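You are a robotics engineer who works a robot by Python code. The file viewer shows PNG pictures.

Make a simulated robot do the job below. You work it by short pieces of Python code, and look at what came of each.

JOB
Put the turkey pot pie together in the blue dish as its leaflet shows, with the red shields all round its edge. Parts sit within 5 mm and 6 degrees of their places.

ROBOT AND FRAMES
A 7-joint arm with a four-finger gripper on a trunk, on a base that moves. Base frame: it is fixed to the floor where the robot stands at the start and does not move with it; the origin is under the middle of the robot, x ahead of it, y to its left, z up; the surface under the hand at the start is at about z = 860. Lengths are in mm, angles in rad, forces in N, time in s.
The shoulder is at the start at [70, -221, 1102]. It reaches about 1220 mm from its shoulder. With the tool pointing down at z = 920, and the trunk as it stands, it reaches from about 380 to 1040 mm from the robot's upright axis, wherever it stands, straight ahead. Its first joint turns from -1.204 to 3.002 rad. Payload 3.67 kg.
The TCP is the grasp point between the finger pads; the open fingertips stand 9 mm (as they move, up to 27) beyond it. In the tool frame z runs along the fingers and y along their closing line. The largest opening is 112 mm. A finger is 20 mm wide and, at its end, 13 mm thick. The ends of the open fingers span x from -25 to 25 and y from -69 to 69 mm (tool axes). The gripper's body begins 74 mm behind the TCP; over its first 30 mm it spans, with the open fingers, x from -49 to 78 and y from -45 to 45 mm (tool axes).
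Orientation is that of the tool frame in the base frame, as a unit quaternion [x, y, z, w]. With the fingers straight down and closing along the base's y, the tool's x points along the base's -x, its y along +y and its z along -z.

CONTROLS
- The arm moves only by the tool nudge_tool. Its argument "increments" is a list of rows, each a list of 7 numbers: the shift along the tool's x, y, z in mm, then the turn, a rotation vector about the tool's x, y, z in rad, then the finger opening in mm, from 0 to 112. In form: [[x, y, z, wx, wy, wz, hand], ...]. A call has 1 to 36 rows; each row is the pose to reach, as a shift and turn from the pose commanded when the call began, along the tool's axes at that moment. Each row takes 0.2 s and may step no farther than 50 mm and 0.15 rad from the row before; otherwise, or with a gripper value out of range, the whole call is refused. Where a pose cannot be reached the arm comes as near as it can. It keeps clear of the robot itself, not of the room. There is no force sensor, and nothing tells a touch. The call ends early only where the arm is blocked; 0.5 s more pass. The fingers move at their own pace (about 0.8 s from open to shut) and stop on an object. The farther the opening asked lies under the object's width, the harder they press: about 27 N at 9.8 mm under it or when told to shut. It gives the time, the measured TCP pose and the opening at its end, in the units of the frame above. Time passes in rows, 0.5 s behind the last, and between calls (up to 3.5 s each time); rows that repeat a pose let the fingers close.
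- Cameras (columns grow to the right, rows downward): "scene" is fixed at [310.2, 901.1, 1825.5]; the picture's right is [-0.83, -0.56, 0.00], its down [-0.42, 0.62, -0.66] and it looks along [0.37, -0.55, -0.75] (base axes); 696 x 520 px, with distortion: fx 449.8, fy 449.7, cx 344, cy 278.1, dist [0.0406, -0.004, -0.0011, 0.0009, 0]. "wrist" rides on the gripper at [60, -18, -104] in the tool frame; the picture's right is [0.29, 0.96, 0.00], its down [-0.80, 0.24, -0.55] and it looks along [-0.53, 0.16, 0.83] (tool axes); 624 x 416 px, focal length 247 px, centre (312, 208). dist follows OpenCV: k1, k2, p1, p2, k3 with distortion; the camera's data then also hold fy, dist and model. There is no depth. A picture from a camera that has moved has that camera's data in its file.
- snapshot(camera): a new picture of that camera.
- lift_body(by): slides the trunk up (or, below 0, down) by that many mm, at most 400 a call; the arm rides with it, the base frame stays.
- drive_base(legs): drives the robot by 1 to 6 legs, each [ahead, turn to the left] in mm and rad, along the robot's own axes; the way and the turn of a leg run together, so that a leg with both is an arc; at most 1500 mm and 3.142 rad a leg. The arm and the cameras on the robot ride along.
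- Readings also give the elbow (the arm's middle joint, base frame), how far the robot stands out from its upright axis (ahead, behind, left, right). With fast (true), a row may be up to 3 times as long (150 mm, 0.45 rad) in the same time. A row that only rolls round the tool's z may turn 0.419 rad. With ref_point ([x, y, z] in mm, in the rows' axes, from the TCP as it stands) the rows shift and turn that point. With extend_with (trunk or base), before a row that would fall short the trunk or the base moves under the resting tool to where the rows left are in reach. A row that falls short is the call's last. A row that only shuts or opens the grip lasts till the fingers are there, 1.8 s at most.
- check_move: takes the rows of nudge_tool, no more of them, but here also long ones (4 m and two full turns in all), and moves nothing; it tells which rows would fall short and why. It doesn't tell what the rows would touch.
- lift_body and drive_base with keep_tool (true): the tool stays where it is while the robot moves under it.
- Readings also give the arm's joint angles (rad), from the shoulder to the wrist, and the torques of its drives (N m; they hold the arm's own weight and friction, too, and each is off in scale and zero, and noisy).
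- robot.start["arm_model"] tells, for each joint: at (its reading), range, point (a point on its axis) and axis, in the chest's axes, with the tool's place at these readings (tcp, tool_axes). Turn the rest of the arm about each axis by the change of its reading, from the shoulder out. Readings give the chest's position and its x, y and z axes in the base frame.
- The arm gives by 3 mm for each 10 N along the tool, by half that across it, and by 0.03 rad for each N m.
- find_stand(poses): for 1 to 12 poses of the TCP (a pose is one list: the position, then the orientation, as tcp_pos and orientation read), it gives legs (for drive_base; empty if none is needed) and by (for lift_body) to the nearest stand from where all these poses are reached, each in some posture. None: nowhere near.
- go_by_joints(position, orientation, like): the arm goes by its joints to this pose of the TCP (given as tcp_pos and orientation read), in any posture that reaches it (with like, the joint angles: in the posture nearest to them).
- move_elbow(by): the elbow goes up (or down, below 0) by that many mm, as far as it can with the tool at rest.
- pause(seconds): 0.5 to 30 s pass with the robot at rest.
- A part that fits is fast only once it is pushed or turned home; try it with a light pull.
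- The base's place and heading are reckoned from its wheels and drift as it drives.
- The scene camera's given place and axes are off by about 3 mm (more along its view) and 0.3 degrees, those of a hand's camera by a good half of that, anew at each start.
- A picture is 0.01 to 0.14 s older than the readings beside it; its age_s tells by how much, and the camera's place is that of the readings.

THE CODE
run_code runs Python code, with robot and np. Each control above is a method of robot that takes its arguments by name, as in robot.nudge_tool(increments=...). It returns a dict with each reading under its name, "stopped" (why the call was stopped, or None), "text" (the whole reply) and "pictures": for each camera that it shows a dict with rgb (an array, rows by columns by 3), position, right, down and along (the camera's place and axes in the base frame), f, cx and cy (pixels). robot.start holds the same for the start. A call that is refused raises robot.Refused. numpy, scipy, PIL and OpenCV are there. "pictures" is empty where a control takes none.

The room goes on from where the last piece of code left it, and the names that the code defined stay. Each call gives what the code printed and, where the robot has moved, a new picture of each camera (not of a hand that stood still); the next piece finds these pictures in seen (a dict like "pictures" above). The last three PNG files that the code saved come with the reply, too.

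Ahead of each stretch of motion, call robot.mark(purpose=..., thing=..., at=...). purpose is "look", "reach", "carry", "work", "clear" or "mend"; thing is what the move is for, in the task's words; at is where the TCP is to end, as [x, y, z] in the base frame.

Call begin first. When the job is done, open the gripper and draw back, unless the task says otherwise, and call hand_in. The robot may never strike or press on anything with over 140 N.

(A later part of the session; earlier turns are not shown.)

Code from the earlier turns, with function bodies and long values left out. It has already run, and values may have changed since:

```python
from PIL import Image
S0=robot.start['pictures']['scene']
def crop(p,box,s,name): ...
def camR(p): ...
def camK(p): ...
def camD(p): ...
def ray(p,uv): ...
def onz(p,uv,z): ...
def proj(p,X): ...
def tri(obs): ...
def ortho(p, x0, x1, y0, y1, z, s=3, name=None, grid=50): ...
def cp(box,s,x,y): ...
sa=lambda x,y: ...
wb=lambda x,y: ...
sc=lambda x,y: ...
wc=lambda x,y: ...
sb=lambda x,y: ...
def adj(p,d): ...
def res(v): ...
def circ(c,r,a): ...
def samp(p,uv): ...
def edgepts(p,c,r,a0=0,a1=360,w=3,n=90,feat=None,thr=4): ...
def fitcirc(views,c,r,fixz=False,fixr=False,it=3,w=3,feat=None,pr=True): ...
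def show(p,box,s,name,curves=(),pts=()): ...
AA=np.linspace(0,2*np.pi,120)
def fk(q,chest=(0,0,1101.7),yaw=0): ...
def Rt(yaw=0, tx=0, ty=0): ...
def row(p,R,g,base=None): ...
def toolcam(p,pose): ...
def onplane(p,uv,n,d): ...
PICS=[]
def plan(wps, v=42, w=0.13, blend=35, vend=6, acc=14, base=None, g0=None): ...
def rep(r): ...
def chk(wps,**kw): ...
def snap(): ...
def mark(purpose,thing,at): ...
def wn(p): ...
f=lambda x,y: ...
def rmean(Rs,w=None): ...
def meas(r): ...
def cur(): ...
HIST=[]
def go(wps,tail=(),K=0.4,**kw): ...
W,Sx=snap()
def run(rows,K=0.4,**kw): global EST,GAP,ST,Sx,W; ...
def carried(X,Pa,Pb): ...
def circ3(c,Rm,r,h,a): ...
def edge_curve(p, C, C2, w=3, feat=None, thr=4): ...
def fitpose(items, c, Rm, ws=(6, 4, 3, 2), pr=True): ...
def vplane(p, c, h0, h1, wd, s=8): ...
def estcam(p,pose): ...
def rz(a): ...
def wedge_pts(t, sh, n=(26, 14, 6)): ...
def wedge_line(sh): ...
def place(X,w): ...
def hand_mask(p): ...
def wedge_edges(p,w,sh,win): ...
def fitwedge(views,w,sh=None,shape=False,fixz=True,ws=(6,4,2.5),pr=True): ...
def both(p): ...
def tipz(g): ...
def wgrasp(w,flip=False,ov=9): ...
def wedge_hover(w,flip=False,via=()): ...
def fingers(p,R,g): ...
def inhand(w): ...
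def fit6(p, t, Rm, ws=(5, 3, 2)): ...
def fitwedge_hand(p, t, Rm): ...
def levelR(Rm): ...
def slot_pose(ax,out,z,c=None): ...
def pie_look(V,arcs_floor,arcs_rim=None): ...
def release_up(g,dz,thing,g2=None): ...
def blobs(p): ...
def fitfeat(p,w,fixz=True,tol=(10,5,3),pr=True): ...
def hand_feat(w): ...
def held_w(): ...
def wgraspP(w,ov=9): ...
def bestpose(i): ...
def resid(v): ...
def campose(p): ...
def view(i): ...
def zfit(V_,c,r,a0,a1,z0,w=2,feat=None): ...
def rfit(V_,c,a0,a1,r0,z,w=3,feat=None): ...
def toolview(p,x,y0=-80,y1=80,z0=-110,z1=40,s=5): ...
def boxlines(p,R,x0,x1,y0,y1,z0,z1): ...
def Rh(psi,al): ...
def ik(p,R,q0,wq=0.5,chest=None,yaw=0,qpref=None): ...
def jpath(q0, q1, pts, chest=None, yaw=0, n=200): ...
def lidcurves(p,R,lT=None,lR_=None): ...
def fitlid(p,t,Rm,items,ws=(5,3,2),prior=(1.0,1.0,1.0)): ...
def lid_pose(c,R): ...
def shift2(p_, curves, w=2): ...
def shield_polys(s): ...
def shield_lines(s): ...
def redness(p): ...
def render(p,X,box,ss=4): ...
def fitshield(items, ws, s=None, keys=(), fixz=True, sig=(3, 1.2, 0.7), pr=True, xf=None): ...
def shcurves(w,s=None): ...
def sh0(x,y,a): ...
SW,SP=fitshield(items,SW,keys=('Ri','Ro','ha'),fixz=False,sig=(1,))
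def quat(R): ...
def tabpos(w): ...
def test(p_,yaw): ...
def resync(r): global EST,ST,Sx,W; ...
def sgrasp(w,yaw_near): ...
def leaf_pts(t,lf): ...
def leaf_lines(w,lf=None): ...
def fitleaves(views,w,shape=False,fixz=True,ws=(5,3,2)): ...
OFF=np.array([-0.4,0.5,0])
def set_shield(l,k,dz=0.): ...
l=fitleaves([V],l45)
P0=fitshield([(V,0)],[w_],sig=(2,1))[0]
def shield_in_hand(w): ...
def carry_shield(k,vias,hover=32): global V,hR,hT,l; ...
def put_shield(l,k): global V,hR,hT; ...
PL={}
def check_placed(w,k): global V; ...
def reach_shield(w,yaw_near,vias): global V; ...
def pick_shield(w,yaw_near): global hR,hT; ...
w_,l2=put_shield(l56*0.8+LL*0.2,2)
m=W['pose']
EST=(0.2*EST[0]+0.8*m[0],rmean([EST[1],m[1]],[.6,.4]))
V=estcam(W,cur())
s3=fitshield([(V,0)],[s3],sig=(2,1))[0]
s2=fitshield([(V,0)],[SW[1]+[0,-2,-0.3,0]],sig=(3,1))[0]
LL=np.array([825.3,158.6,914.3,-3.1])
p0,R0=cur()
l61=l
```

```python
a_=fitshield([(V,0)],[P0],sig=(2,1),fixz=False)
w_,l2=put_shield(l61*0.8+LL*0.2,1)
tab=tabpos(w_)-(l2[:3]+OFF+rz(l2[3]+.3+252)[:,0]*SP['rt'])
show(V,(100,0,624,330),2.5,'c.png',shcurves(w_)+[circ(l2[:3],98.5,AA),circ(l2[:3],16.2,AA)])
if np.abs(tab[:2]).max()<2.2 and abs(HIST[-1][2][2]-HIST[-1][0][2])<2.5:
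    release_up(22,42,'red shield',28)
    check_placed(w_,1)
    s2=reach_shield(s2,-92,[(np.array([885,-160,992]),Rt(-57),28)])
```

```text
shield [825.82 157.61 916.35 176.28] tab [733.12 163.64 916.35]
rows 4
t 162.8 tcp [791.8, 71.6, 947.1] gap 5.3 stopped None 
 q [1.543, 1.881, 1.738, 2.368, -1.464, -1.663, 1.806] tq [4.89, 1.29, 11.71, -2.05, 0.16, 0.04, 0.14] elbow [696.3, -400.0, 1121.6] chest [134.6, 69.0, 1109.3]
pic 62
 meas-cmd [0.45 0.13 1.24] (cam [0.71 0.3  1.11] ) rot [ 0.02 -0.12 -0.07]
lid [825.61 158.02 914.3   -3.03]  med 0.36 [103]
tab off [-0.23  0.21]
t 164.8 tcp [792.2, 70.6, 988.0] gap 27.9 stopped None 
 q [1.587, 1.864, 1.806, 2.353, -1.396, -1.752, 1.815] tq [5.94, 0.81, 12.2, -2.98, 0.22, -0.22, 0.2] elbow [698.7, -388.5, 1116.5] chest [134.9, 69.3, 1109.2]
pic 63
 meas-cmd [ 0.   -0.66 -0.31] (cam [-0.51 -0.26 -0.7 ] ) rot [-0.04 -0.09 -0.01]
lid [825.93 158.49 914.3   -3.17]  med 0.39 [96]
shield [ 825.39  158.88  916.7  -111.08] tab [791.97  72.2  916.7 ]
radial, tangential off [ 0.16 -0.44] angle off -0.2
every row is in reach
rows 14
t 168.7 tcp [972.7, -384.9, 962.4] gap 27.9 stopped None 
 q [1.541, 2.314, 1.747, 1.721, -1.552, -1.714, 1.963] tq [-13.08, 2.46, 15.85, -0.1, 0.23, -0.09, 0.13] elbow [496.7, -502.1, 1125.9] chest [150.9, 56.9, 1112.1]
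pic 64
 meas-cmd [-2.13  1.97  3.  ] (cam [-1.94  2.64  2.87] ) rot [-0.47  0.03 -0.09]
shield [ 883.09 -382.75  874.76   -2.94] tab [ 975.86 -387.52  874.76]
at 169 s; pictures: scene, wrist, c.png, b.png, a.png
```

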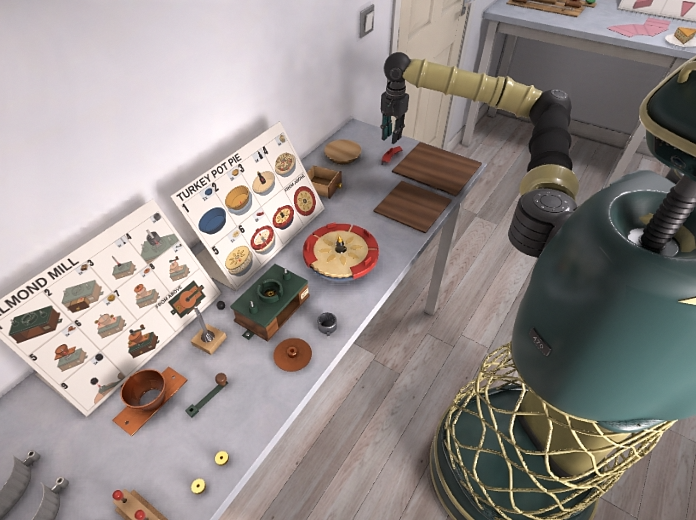

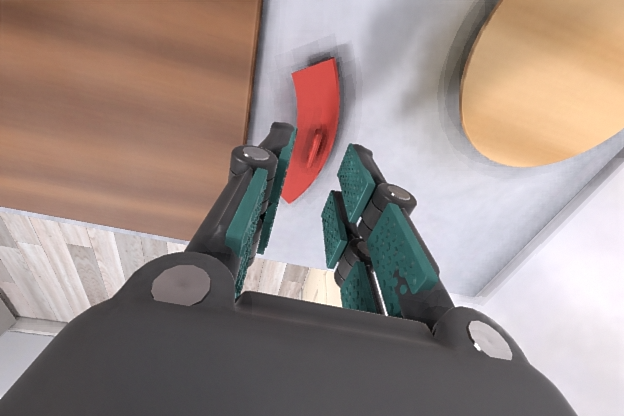

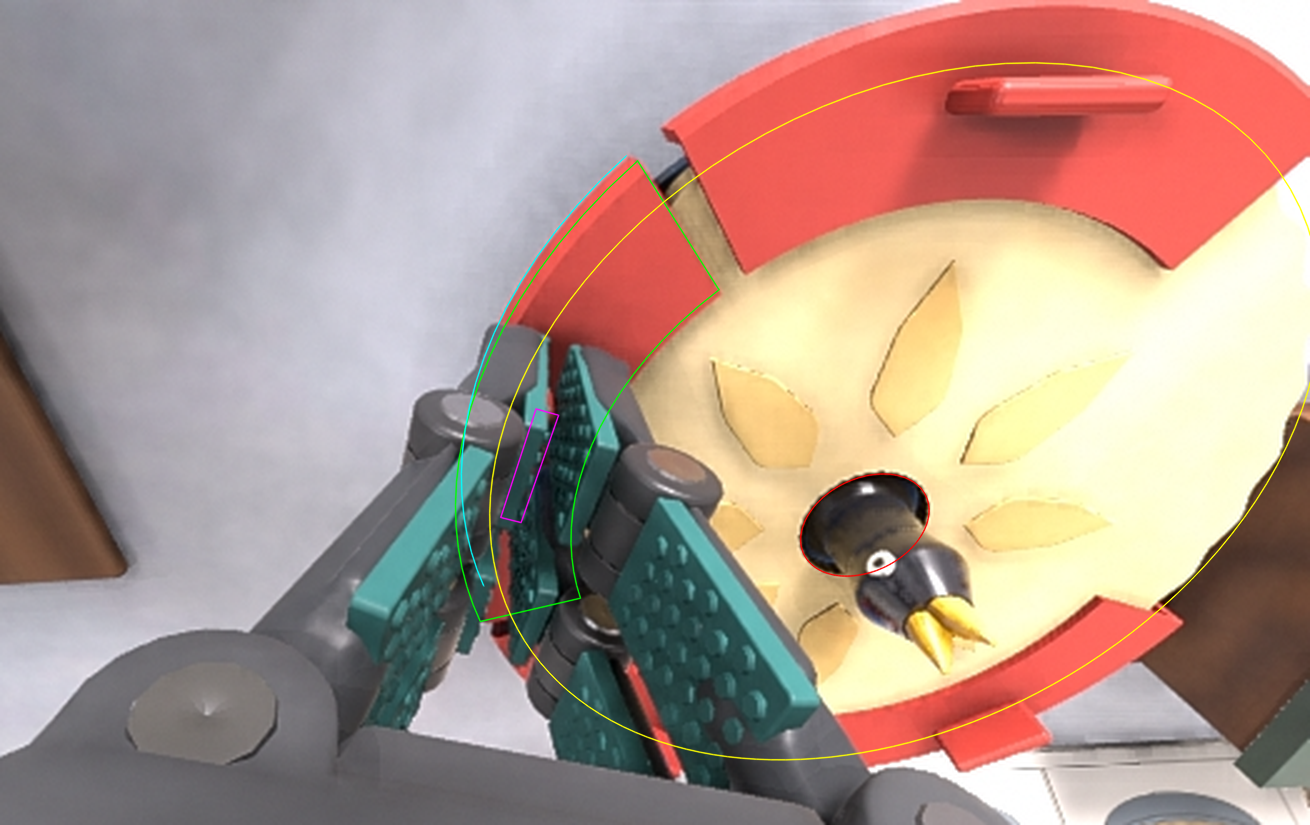

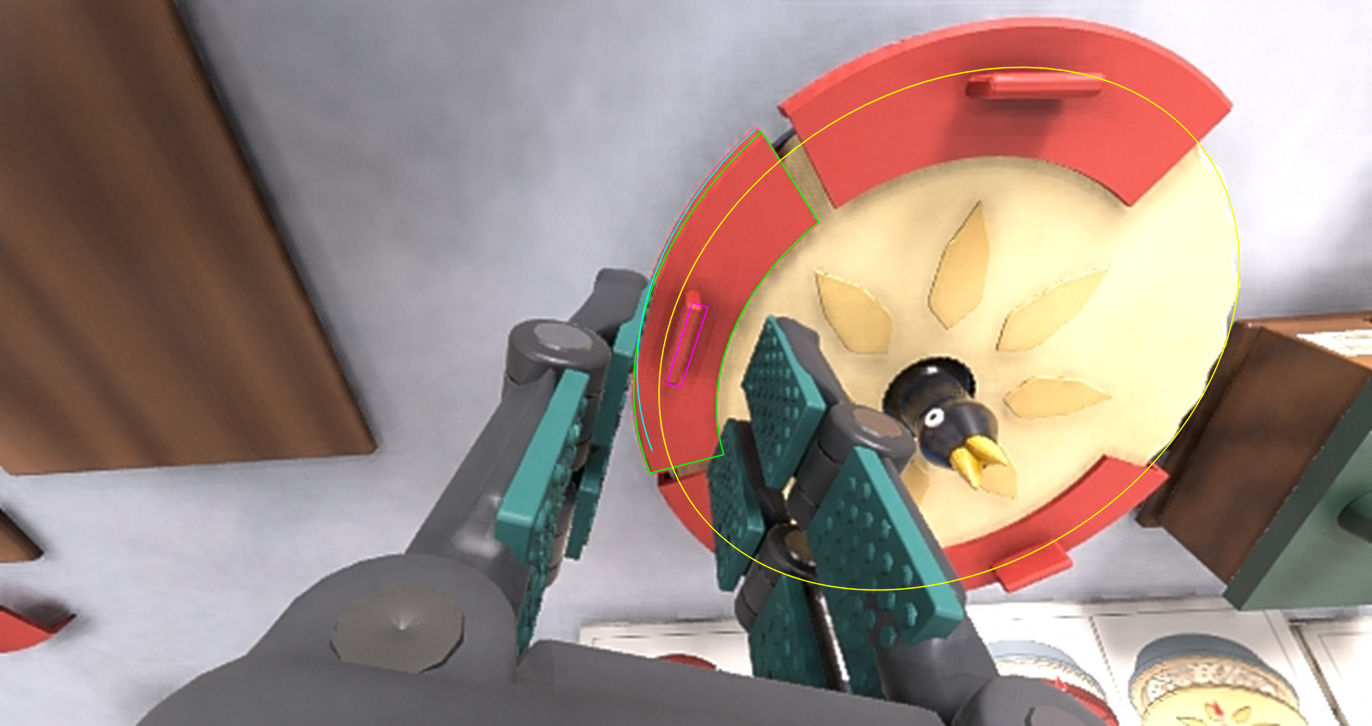

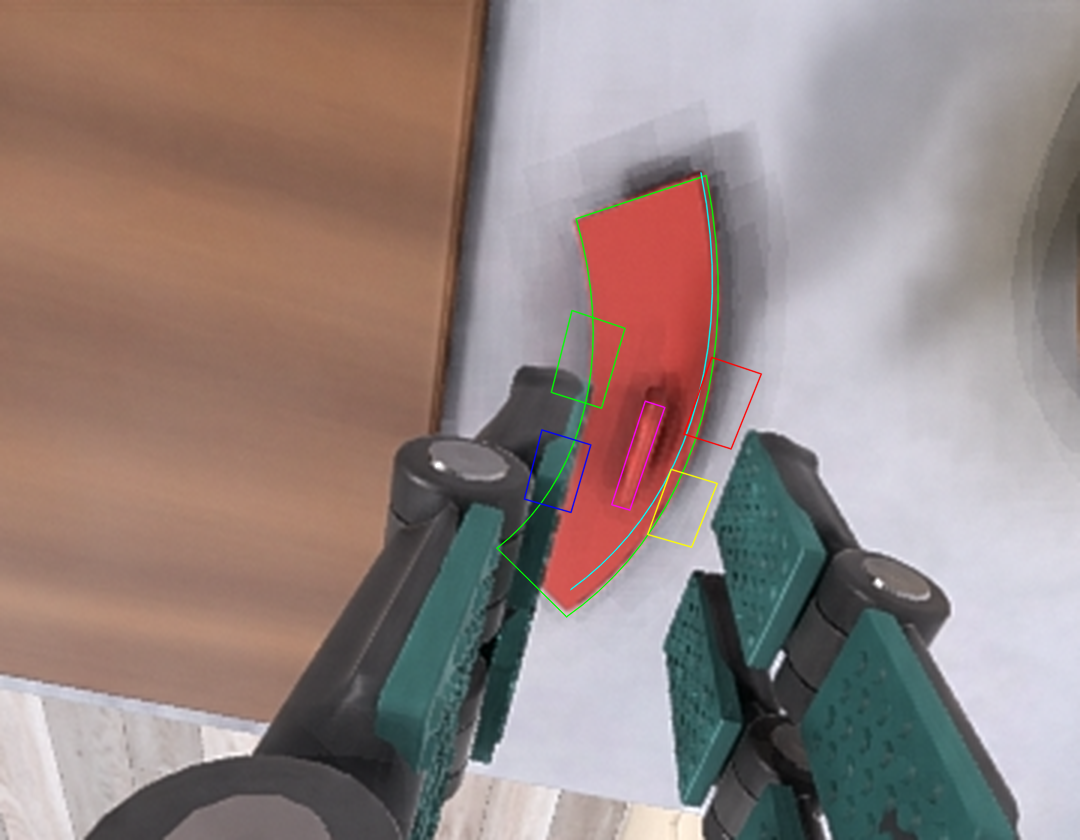

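```python
m=W['pose']; EST=(0.2*EST[0]+0.8*m[0],rmean([EST[1],m[1]],[.6,.4]))
V=estcam(W,cur()); s2=fitshield([(V,0)],[s2],sig=(2,1))[0]; s2[3]=-2.4
pick_shield(s2,-92)
p0,R0=cur()
carry_shield(4,lambda p,R:[(p0+[-4,6,75],R0,0,25),(np.array([850,80,1036]),Rt(-8),0),(p+[2,-6,56],R,0,32)])
```

```text
shield [ 882.01 -382.72  874.76   -2.53] tab [ 974.82 -386.82  874.76]
rows 5
t 171.4 tcp [977.1, -388.0, 903.4] gap 5.0 stopped None 
 q [1.623, 2.309, 1.59, 1.695, -1.607, -1.627, 1.946] tq [-13.3, -0.82, 13.96, 0.69, 0.14, -0.18, 0.11] elbow [499.7, -500.9, 1106.0] chest [145.8, 61.0, 1124.1]
pic 65
 meas-cmd [ 1.53 -0.2  -1.32] (cam [ 0.79  0.99 -1.78] ) rot [0.08 0.09 0.04]
shield [  3.44 -92.65 -29.33  91.75] tab [  0.61   0.2  -29.33]
25 every row is in reach
rows 25
t 177.5 tcp [801.2, 247.1, 977.4] gap 5.0 stopped None 
 q [1.581, 1.471, 1.735, 2.211, -1.466, -1.705, 1.435] tq [20.48, 1.32, 14.0, -1.78, 0.2, -0.09, 0.12] elbow [824.8, -232.1, 1128.4] chest [134.7, 70.0, 1122.3]
pic 66
 meas-cmd [ 1.06 -2.4  -0.88] (cam [ 0.51 -1.96 -1.53] ) rot [ 0.34 -0.03 -0.14]
shield [  2.33 -92.88 -29.33  90.99] tab [  0.72   0.01 -29.33]
lid [825.76 159.13 914.3   -2.85]  med 0.46 [139]
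at 178 s; pictures: scene, wrist, a.png
```

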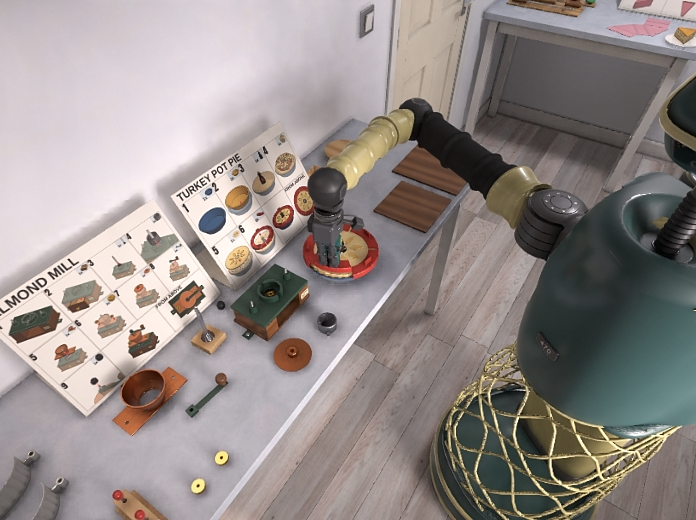

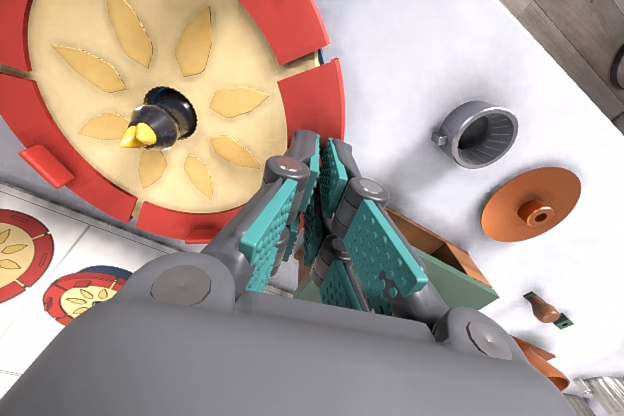

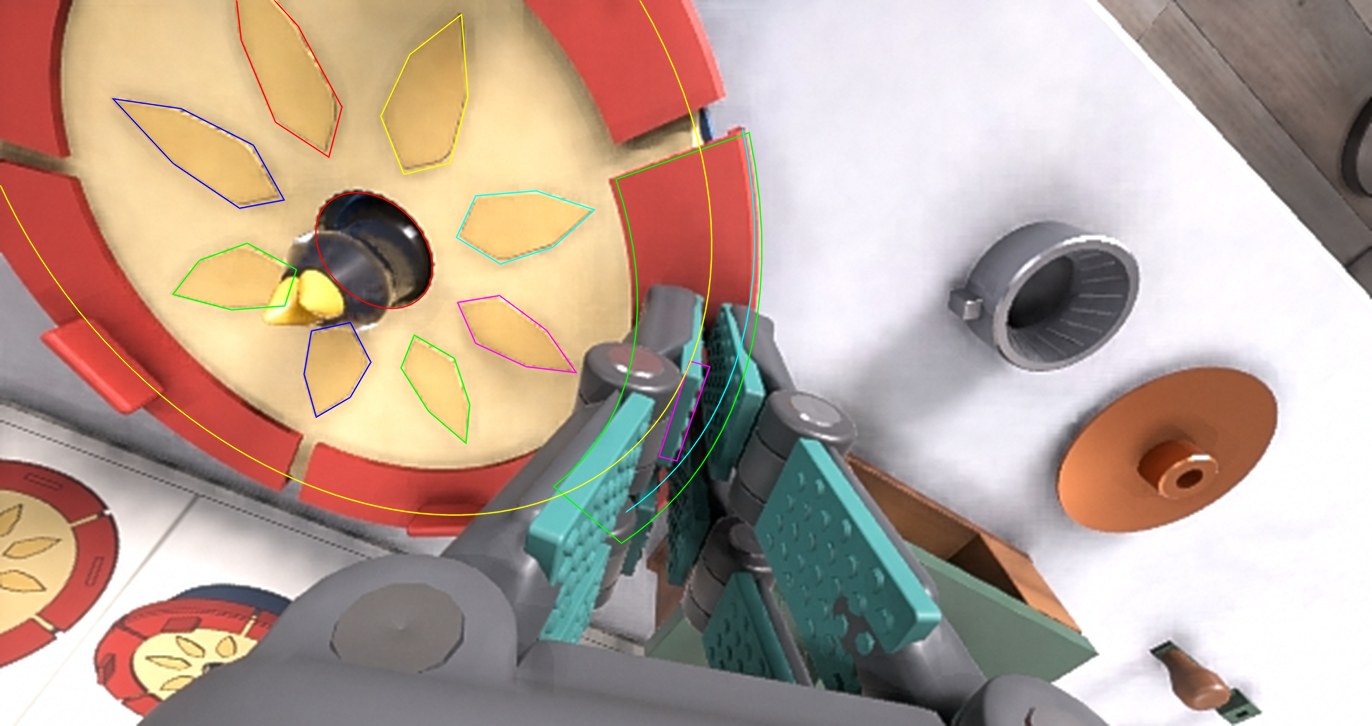

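```python
m=W['pose']; EST=(0.4*EST[0]+0.6*m[0],EST[1])
V=estcam(W,cur()); l66=fitleaves([V],LL); fitleaves([V],l66,fixz=False)
w_,l2=put_shield(l66*0.8+LL*0.2,4)
show(V,(0,0,480,330),2.7,'c.png',shcurves(w_)+[circ(l2[:3],98.5,AA),circ(l2[:3],16.2,AA)])
```

```text
lid [826.01 158.14 914.3   -2.85]  med 0.46 [139]
lid [825.49 158.42 915.16  -2.83]  med 0.38 [138]
rows 4
t 178.6 tcp [799.4, 246.1, 945.8] gap 5.0 stopped None 
 q [1.553, 1.478, 1.693, 2.22, -1.51, -1.649, 1.422] tq [20.65, 2.43, 14.14, -0.78, 0.12, -0.01, 0.16] elbow [821.9, -231.6, 1127.8] chest [134.8, 70.0, 1122.3]
pic 67
 meas-cmd [-0.23 -1.46  0.59] (cam [ 0.24 -0.92  1.  ] ) rot [ 0.34 -0.05  0.23]
lid [826.39 157.43 914.3   -3.05]  med 0.66 [131]
tab off [-0.79  0.55]
at 179 s; pictures: scene, wrist, c.png
```

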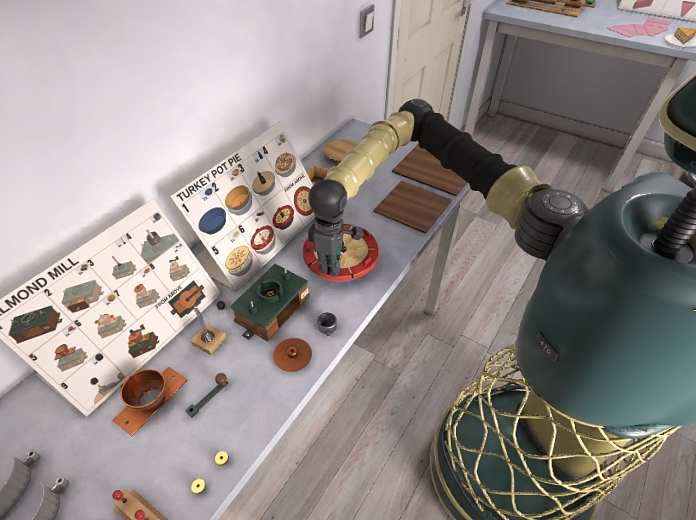

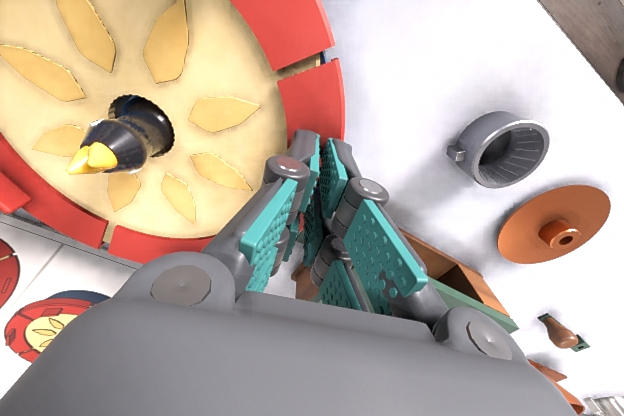

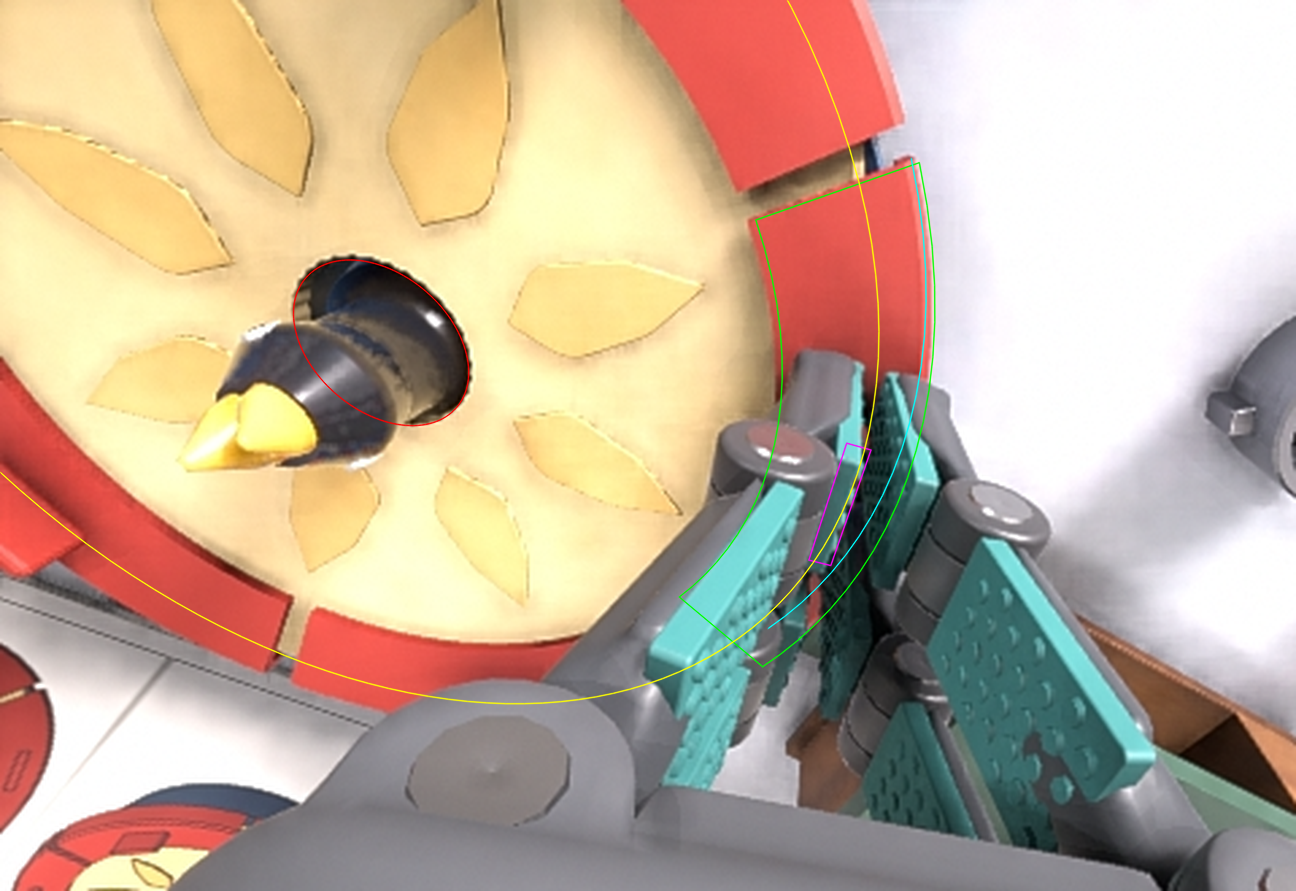

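```python
p0,R0=cur(); hm=hand_mask(PICS[0][0])
for d_ in([0,0,150],[30,-30,150],[50,-50,150],[60,-60,170],[70,-40,170]):
    q=estcam(W,(p0+d_,R0)); u=proj(q,circ([825.5,158.5,917],110,AA)); ii=np.clip(u.astype(int),0,[623,415]); print(d_,u.min(0),u.max(0),hm[ii[:,1],ii[:,0]].mean().round(2))
end=p0+[55,-50,165]
mark('clear','red shield',end)
run([[0,0,0,0,0,0,22.]]+plan([(p0+[0,0,70],R0,30,28),(end,R0,112)],g0=22,blend=30),K=0.5)
V=estcam(W,cur()); VF=V; SF=Sx
l=fitleaves([V],LL,ws=(4,3,2))
init=[np.r_[l[:2]+OFF[:2],916.7,l[3]+.3+180+72*k] for k in range(5)]
F=fitshield([(V,k) for k in range(5)],init,sig=(1.2,0.8),pr=False)
for k,P in enumerate(F):
    ax=init[k][3]; print(k,'radial, tangential',(rz(ax).T@(tabpos(P)-tabpos(init[k])))[:2],'angle %.1f'%(P[3]-ax))
ortho(V,700,950,35,285,916,4,'a.png',0); crop(SF,(290,205,390,295),9,'b.png')
d=np.abs(SF['rgb'].astype(int)-S0['rgb'].astype(int)).max(2); Image.fromarray(np.hstack([S0['rgb'][:,:500],SF['rgb'][:,:500],np.dstack([np.clip(d*3,0,255).astype(np.uint8)]*3)[:,:500]])).save('c.png')
```

```text
[0, 0, 150] [106.99 -66.35] [330.81 182.49] 0.13
[30, -30, 150] [147.42 -84.11] [372.92 175.77] 0.09
[50, -50, 150] [174.95 -96.5 ] [402.56 171.17] 0.02
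[60, -60, 170] [197.16 -90.66] [410.7  162.39] 0.0
[70, -40, 170] [ 179.79 -127.93] [403.09 148.24] 0.0
t 181.0 tcp [855.4, 195.5, 1110.8] gap 111.9 stopped None 
 q [1.796, 1.497, 1.792, 2.061, -1.332, -1.955, 1.29] tq [18.7, -7.36, 12.81, -3.0, 0.08, -0.19, 0.16] elbow [814.1, -240.7, 1143.7] chest [134.7, 69.9, 1122.3]
pic 68
 meas-cmd [-0.11 -1.48  0.45] (cam [-0.55 -0.58  0.81] ) rot [-0.07  0.22  0.15]
lid [825.94 157.69 914.3   -3.24]  med 0.38 [137]
0 radial, tangential [-0.13 -1.15] angle -1.7
1 radial, tangential [0.67 0.52] angle 2.1
2 radial, tangential [-1.3  -0.11] angle -0.0
3 radial, tangential [-1.33  0.67] angle 0.2
4 radial, tangential [-1.33  0.61] angle 0.7
at 181 s; pictures: scene, wrist, a.png, b.png, c.png
```

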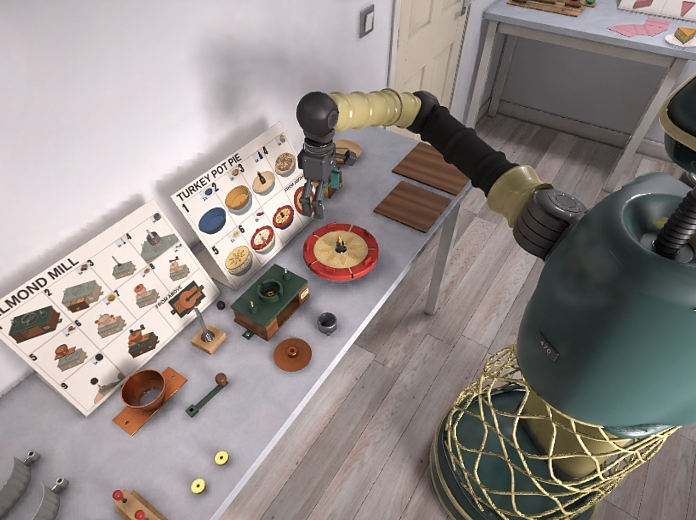

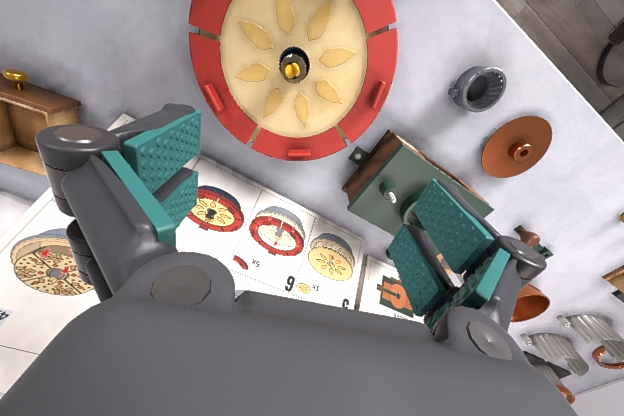

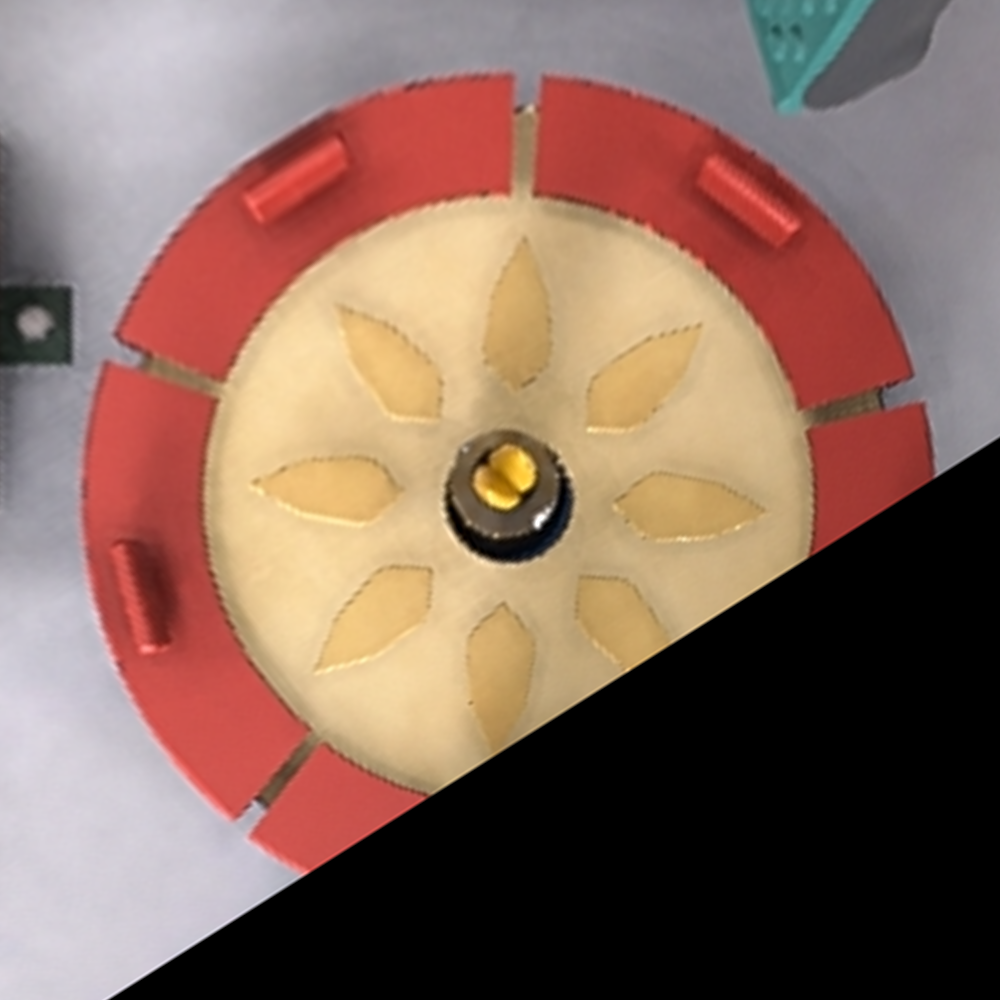

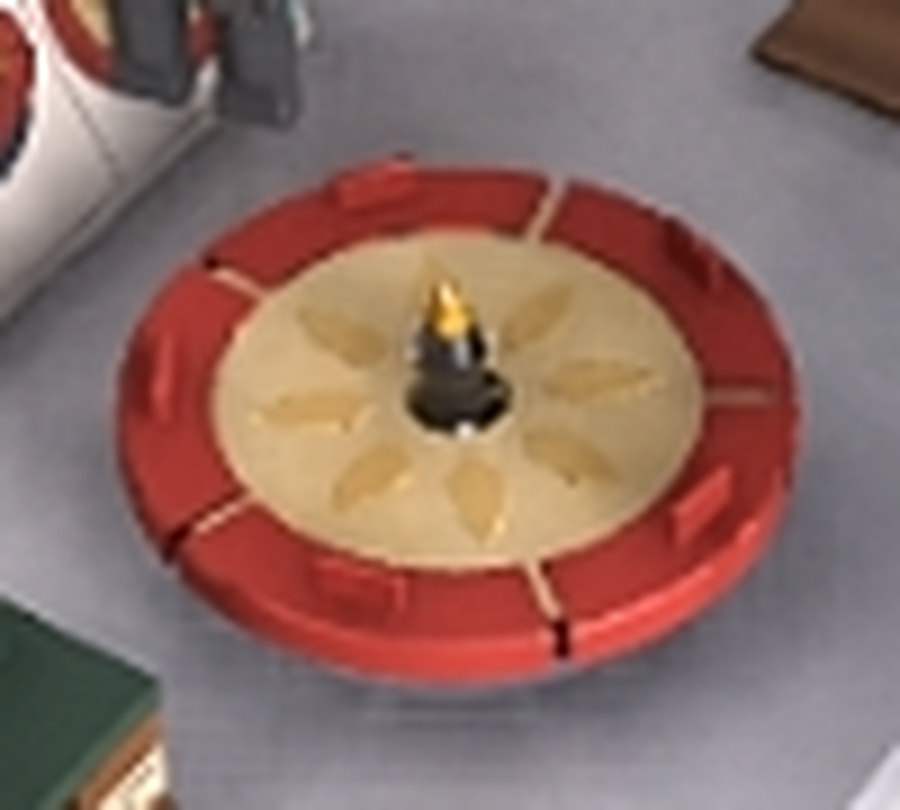

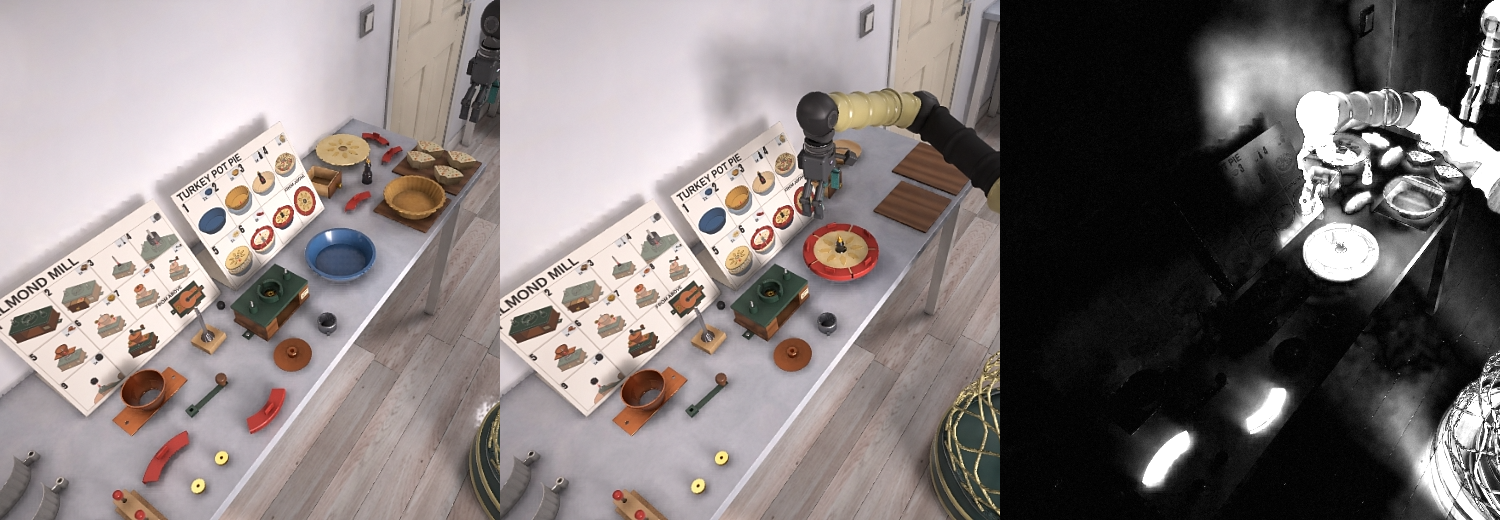

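Request:
hand_in()

```text
Handed in.
```

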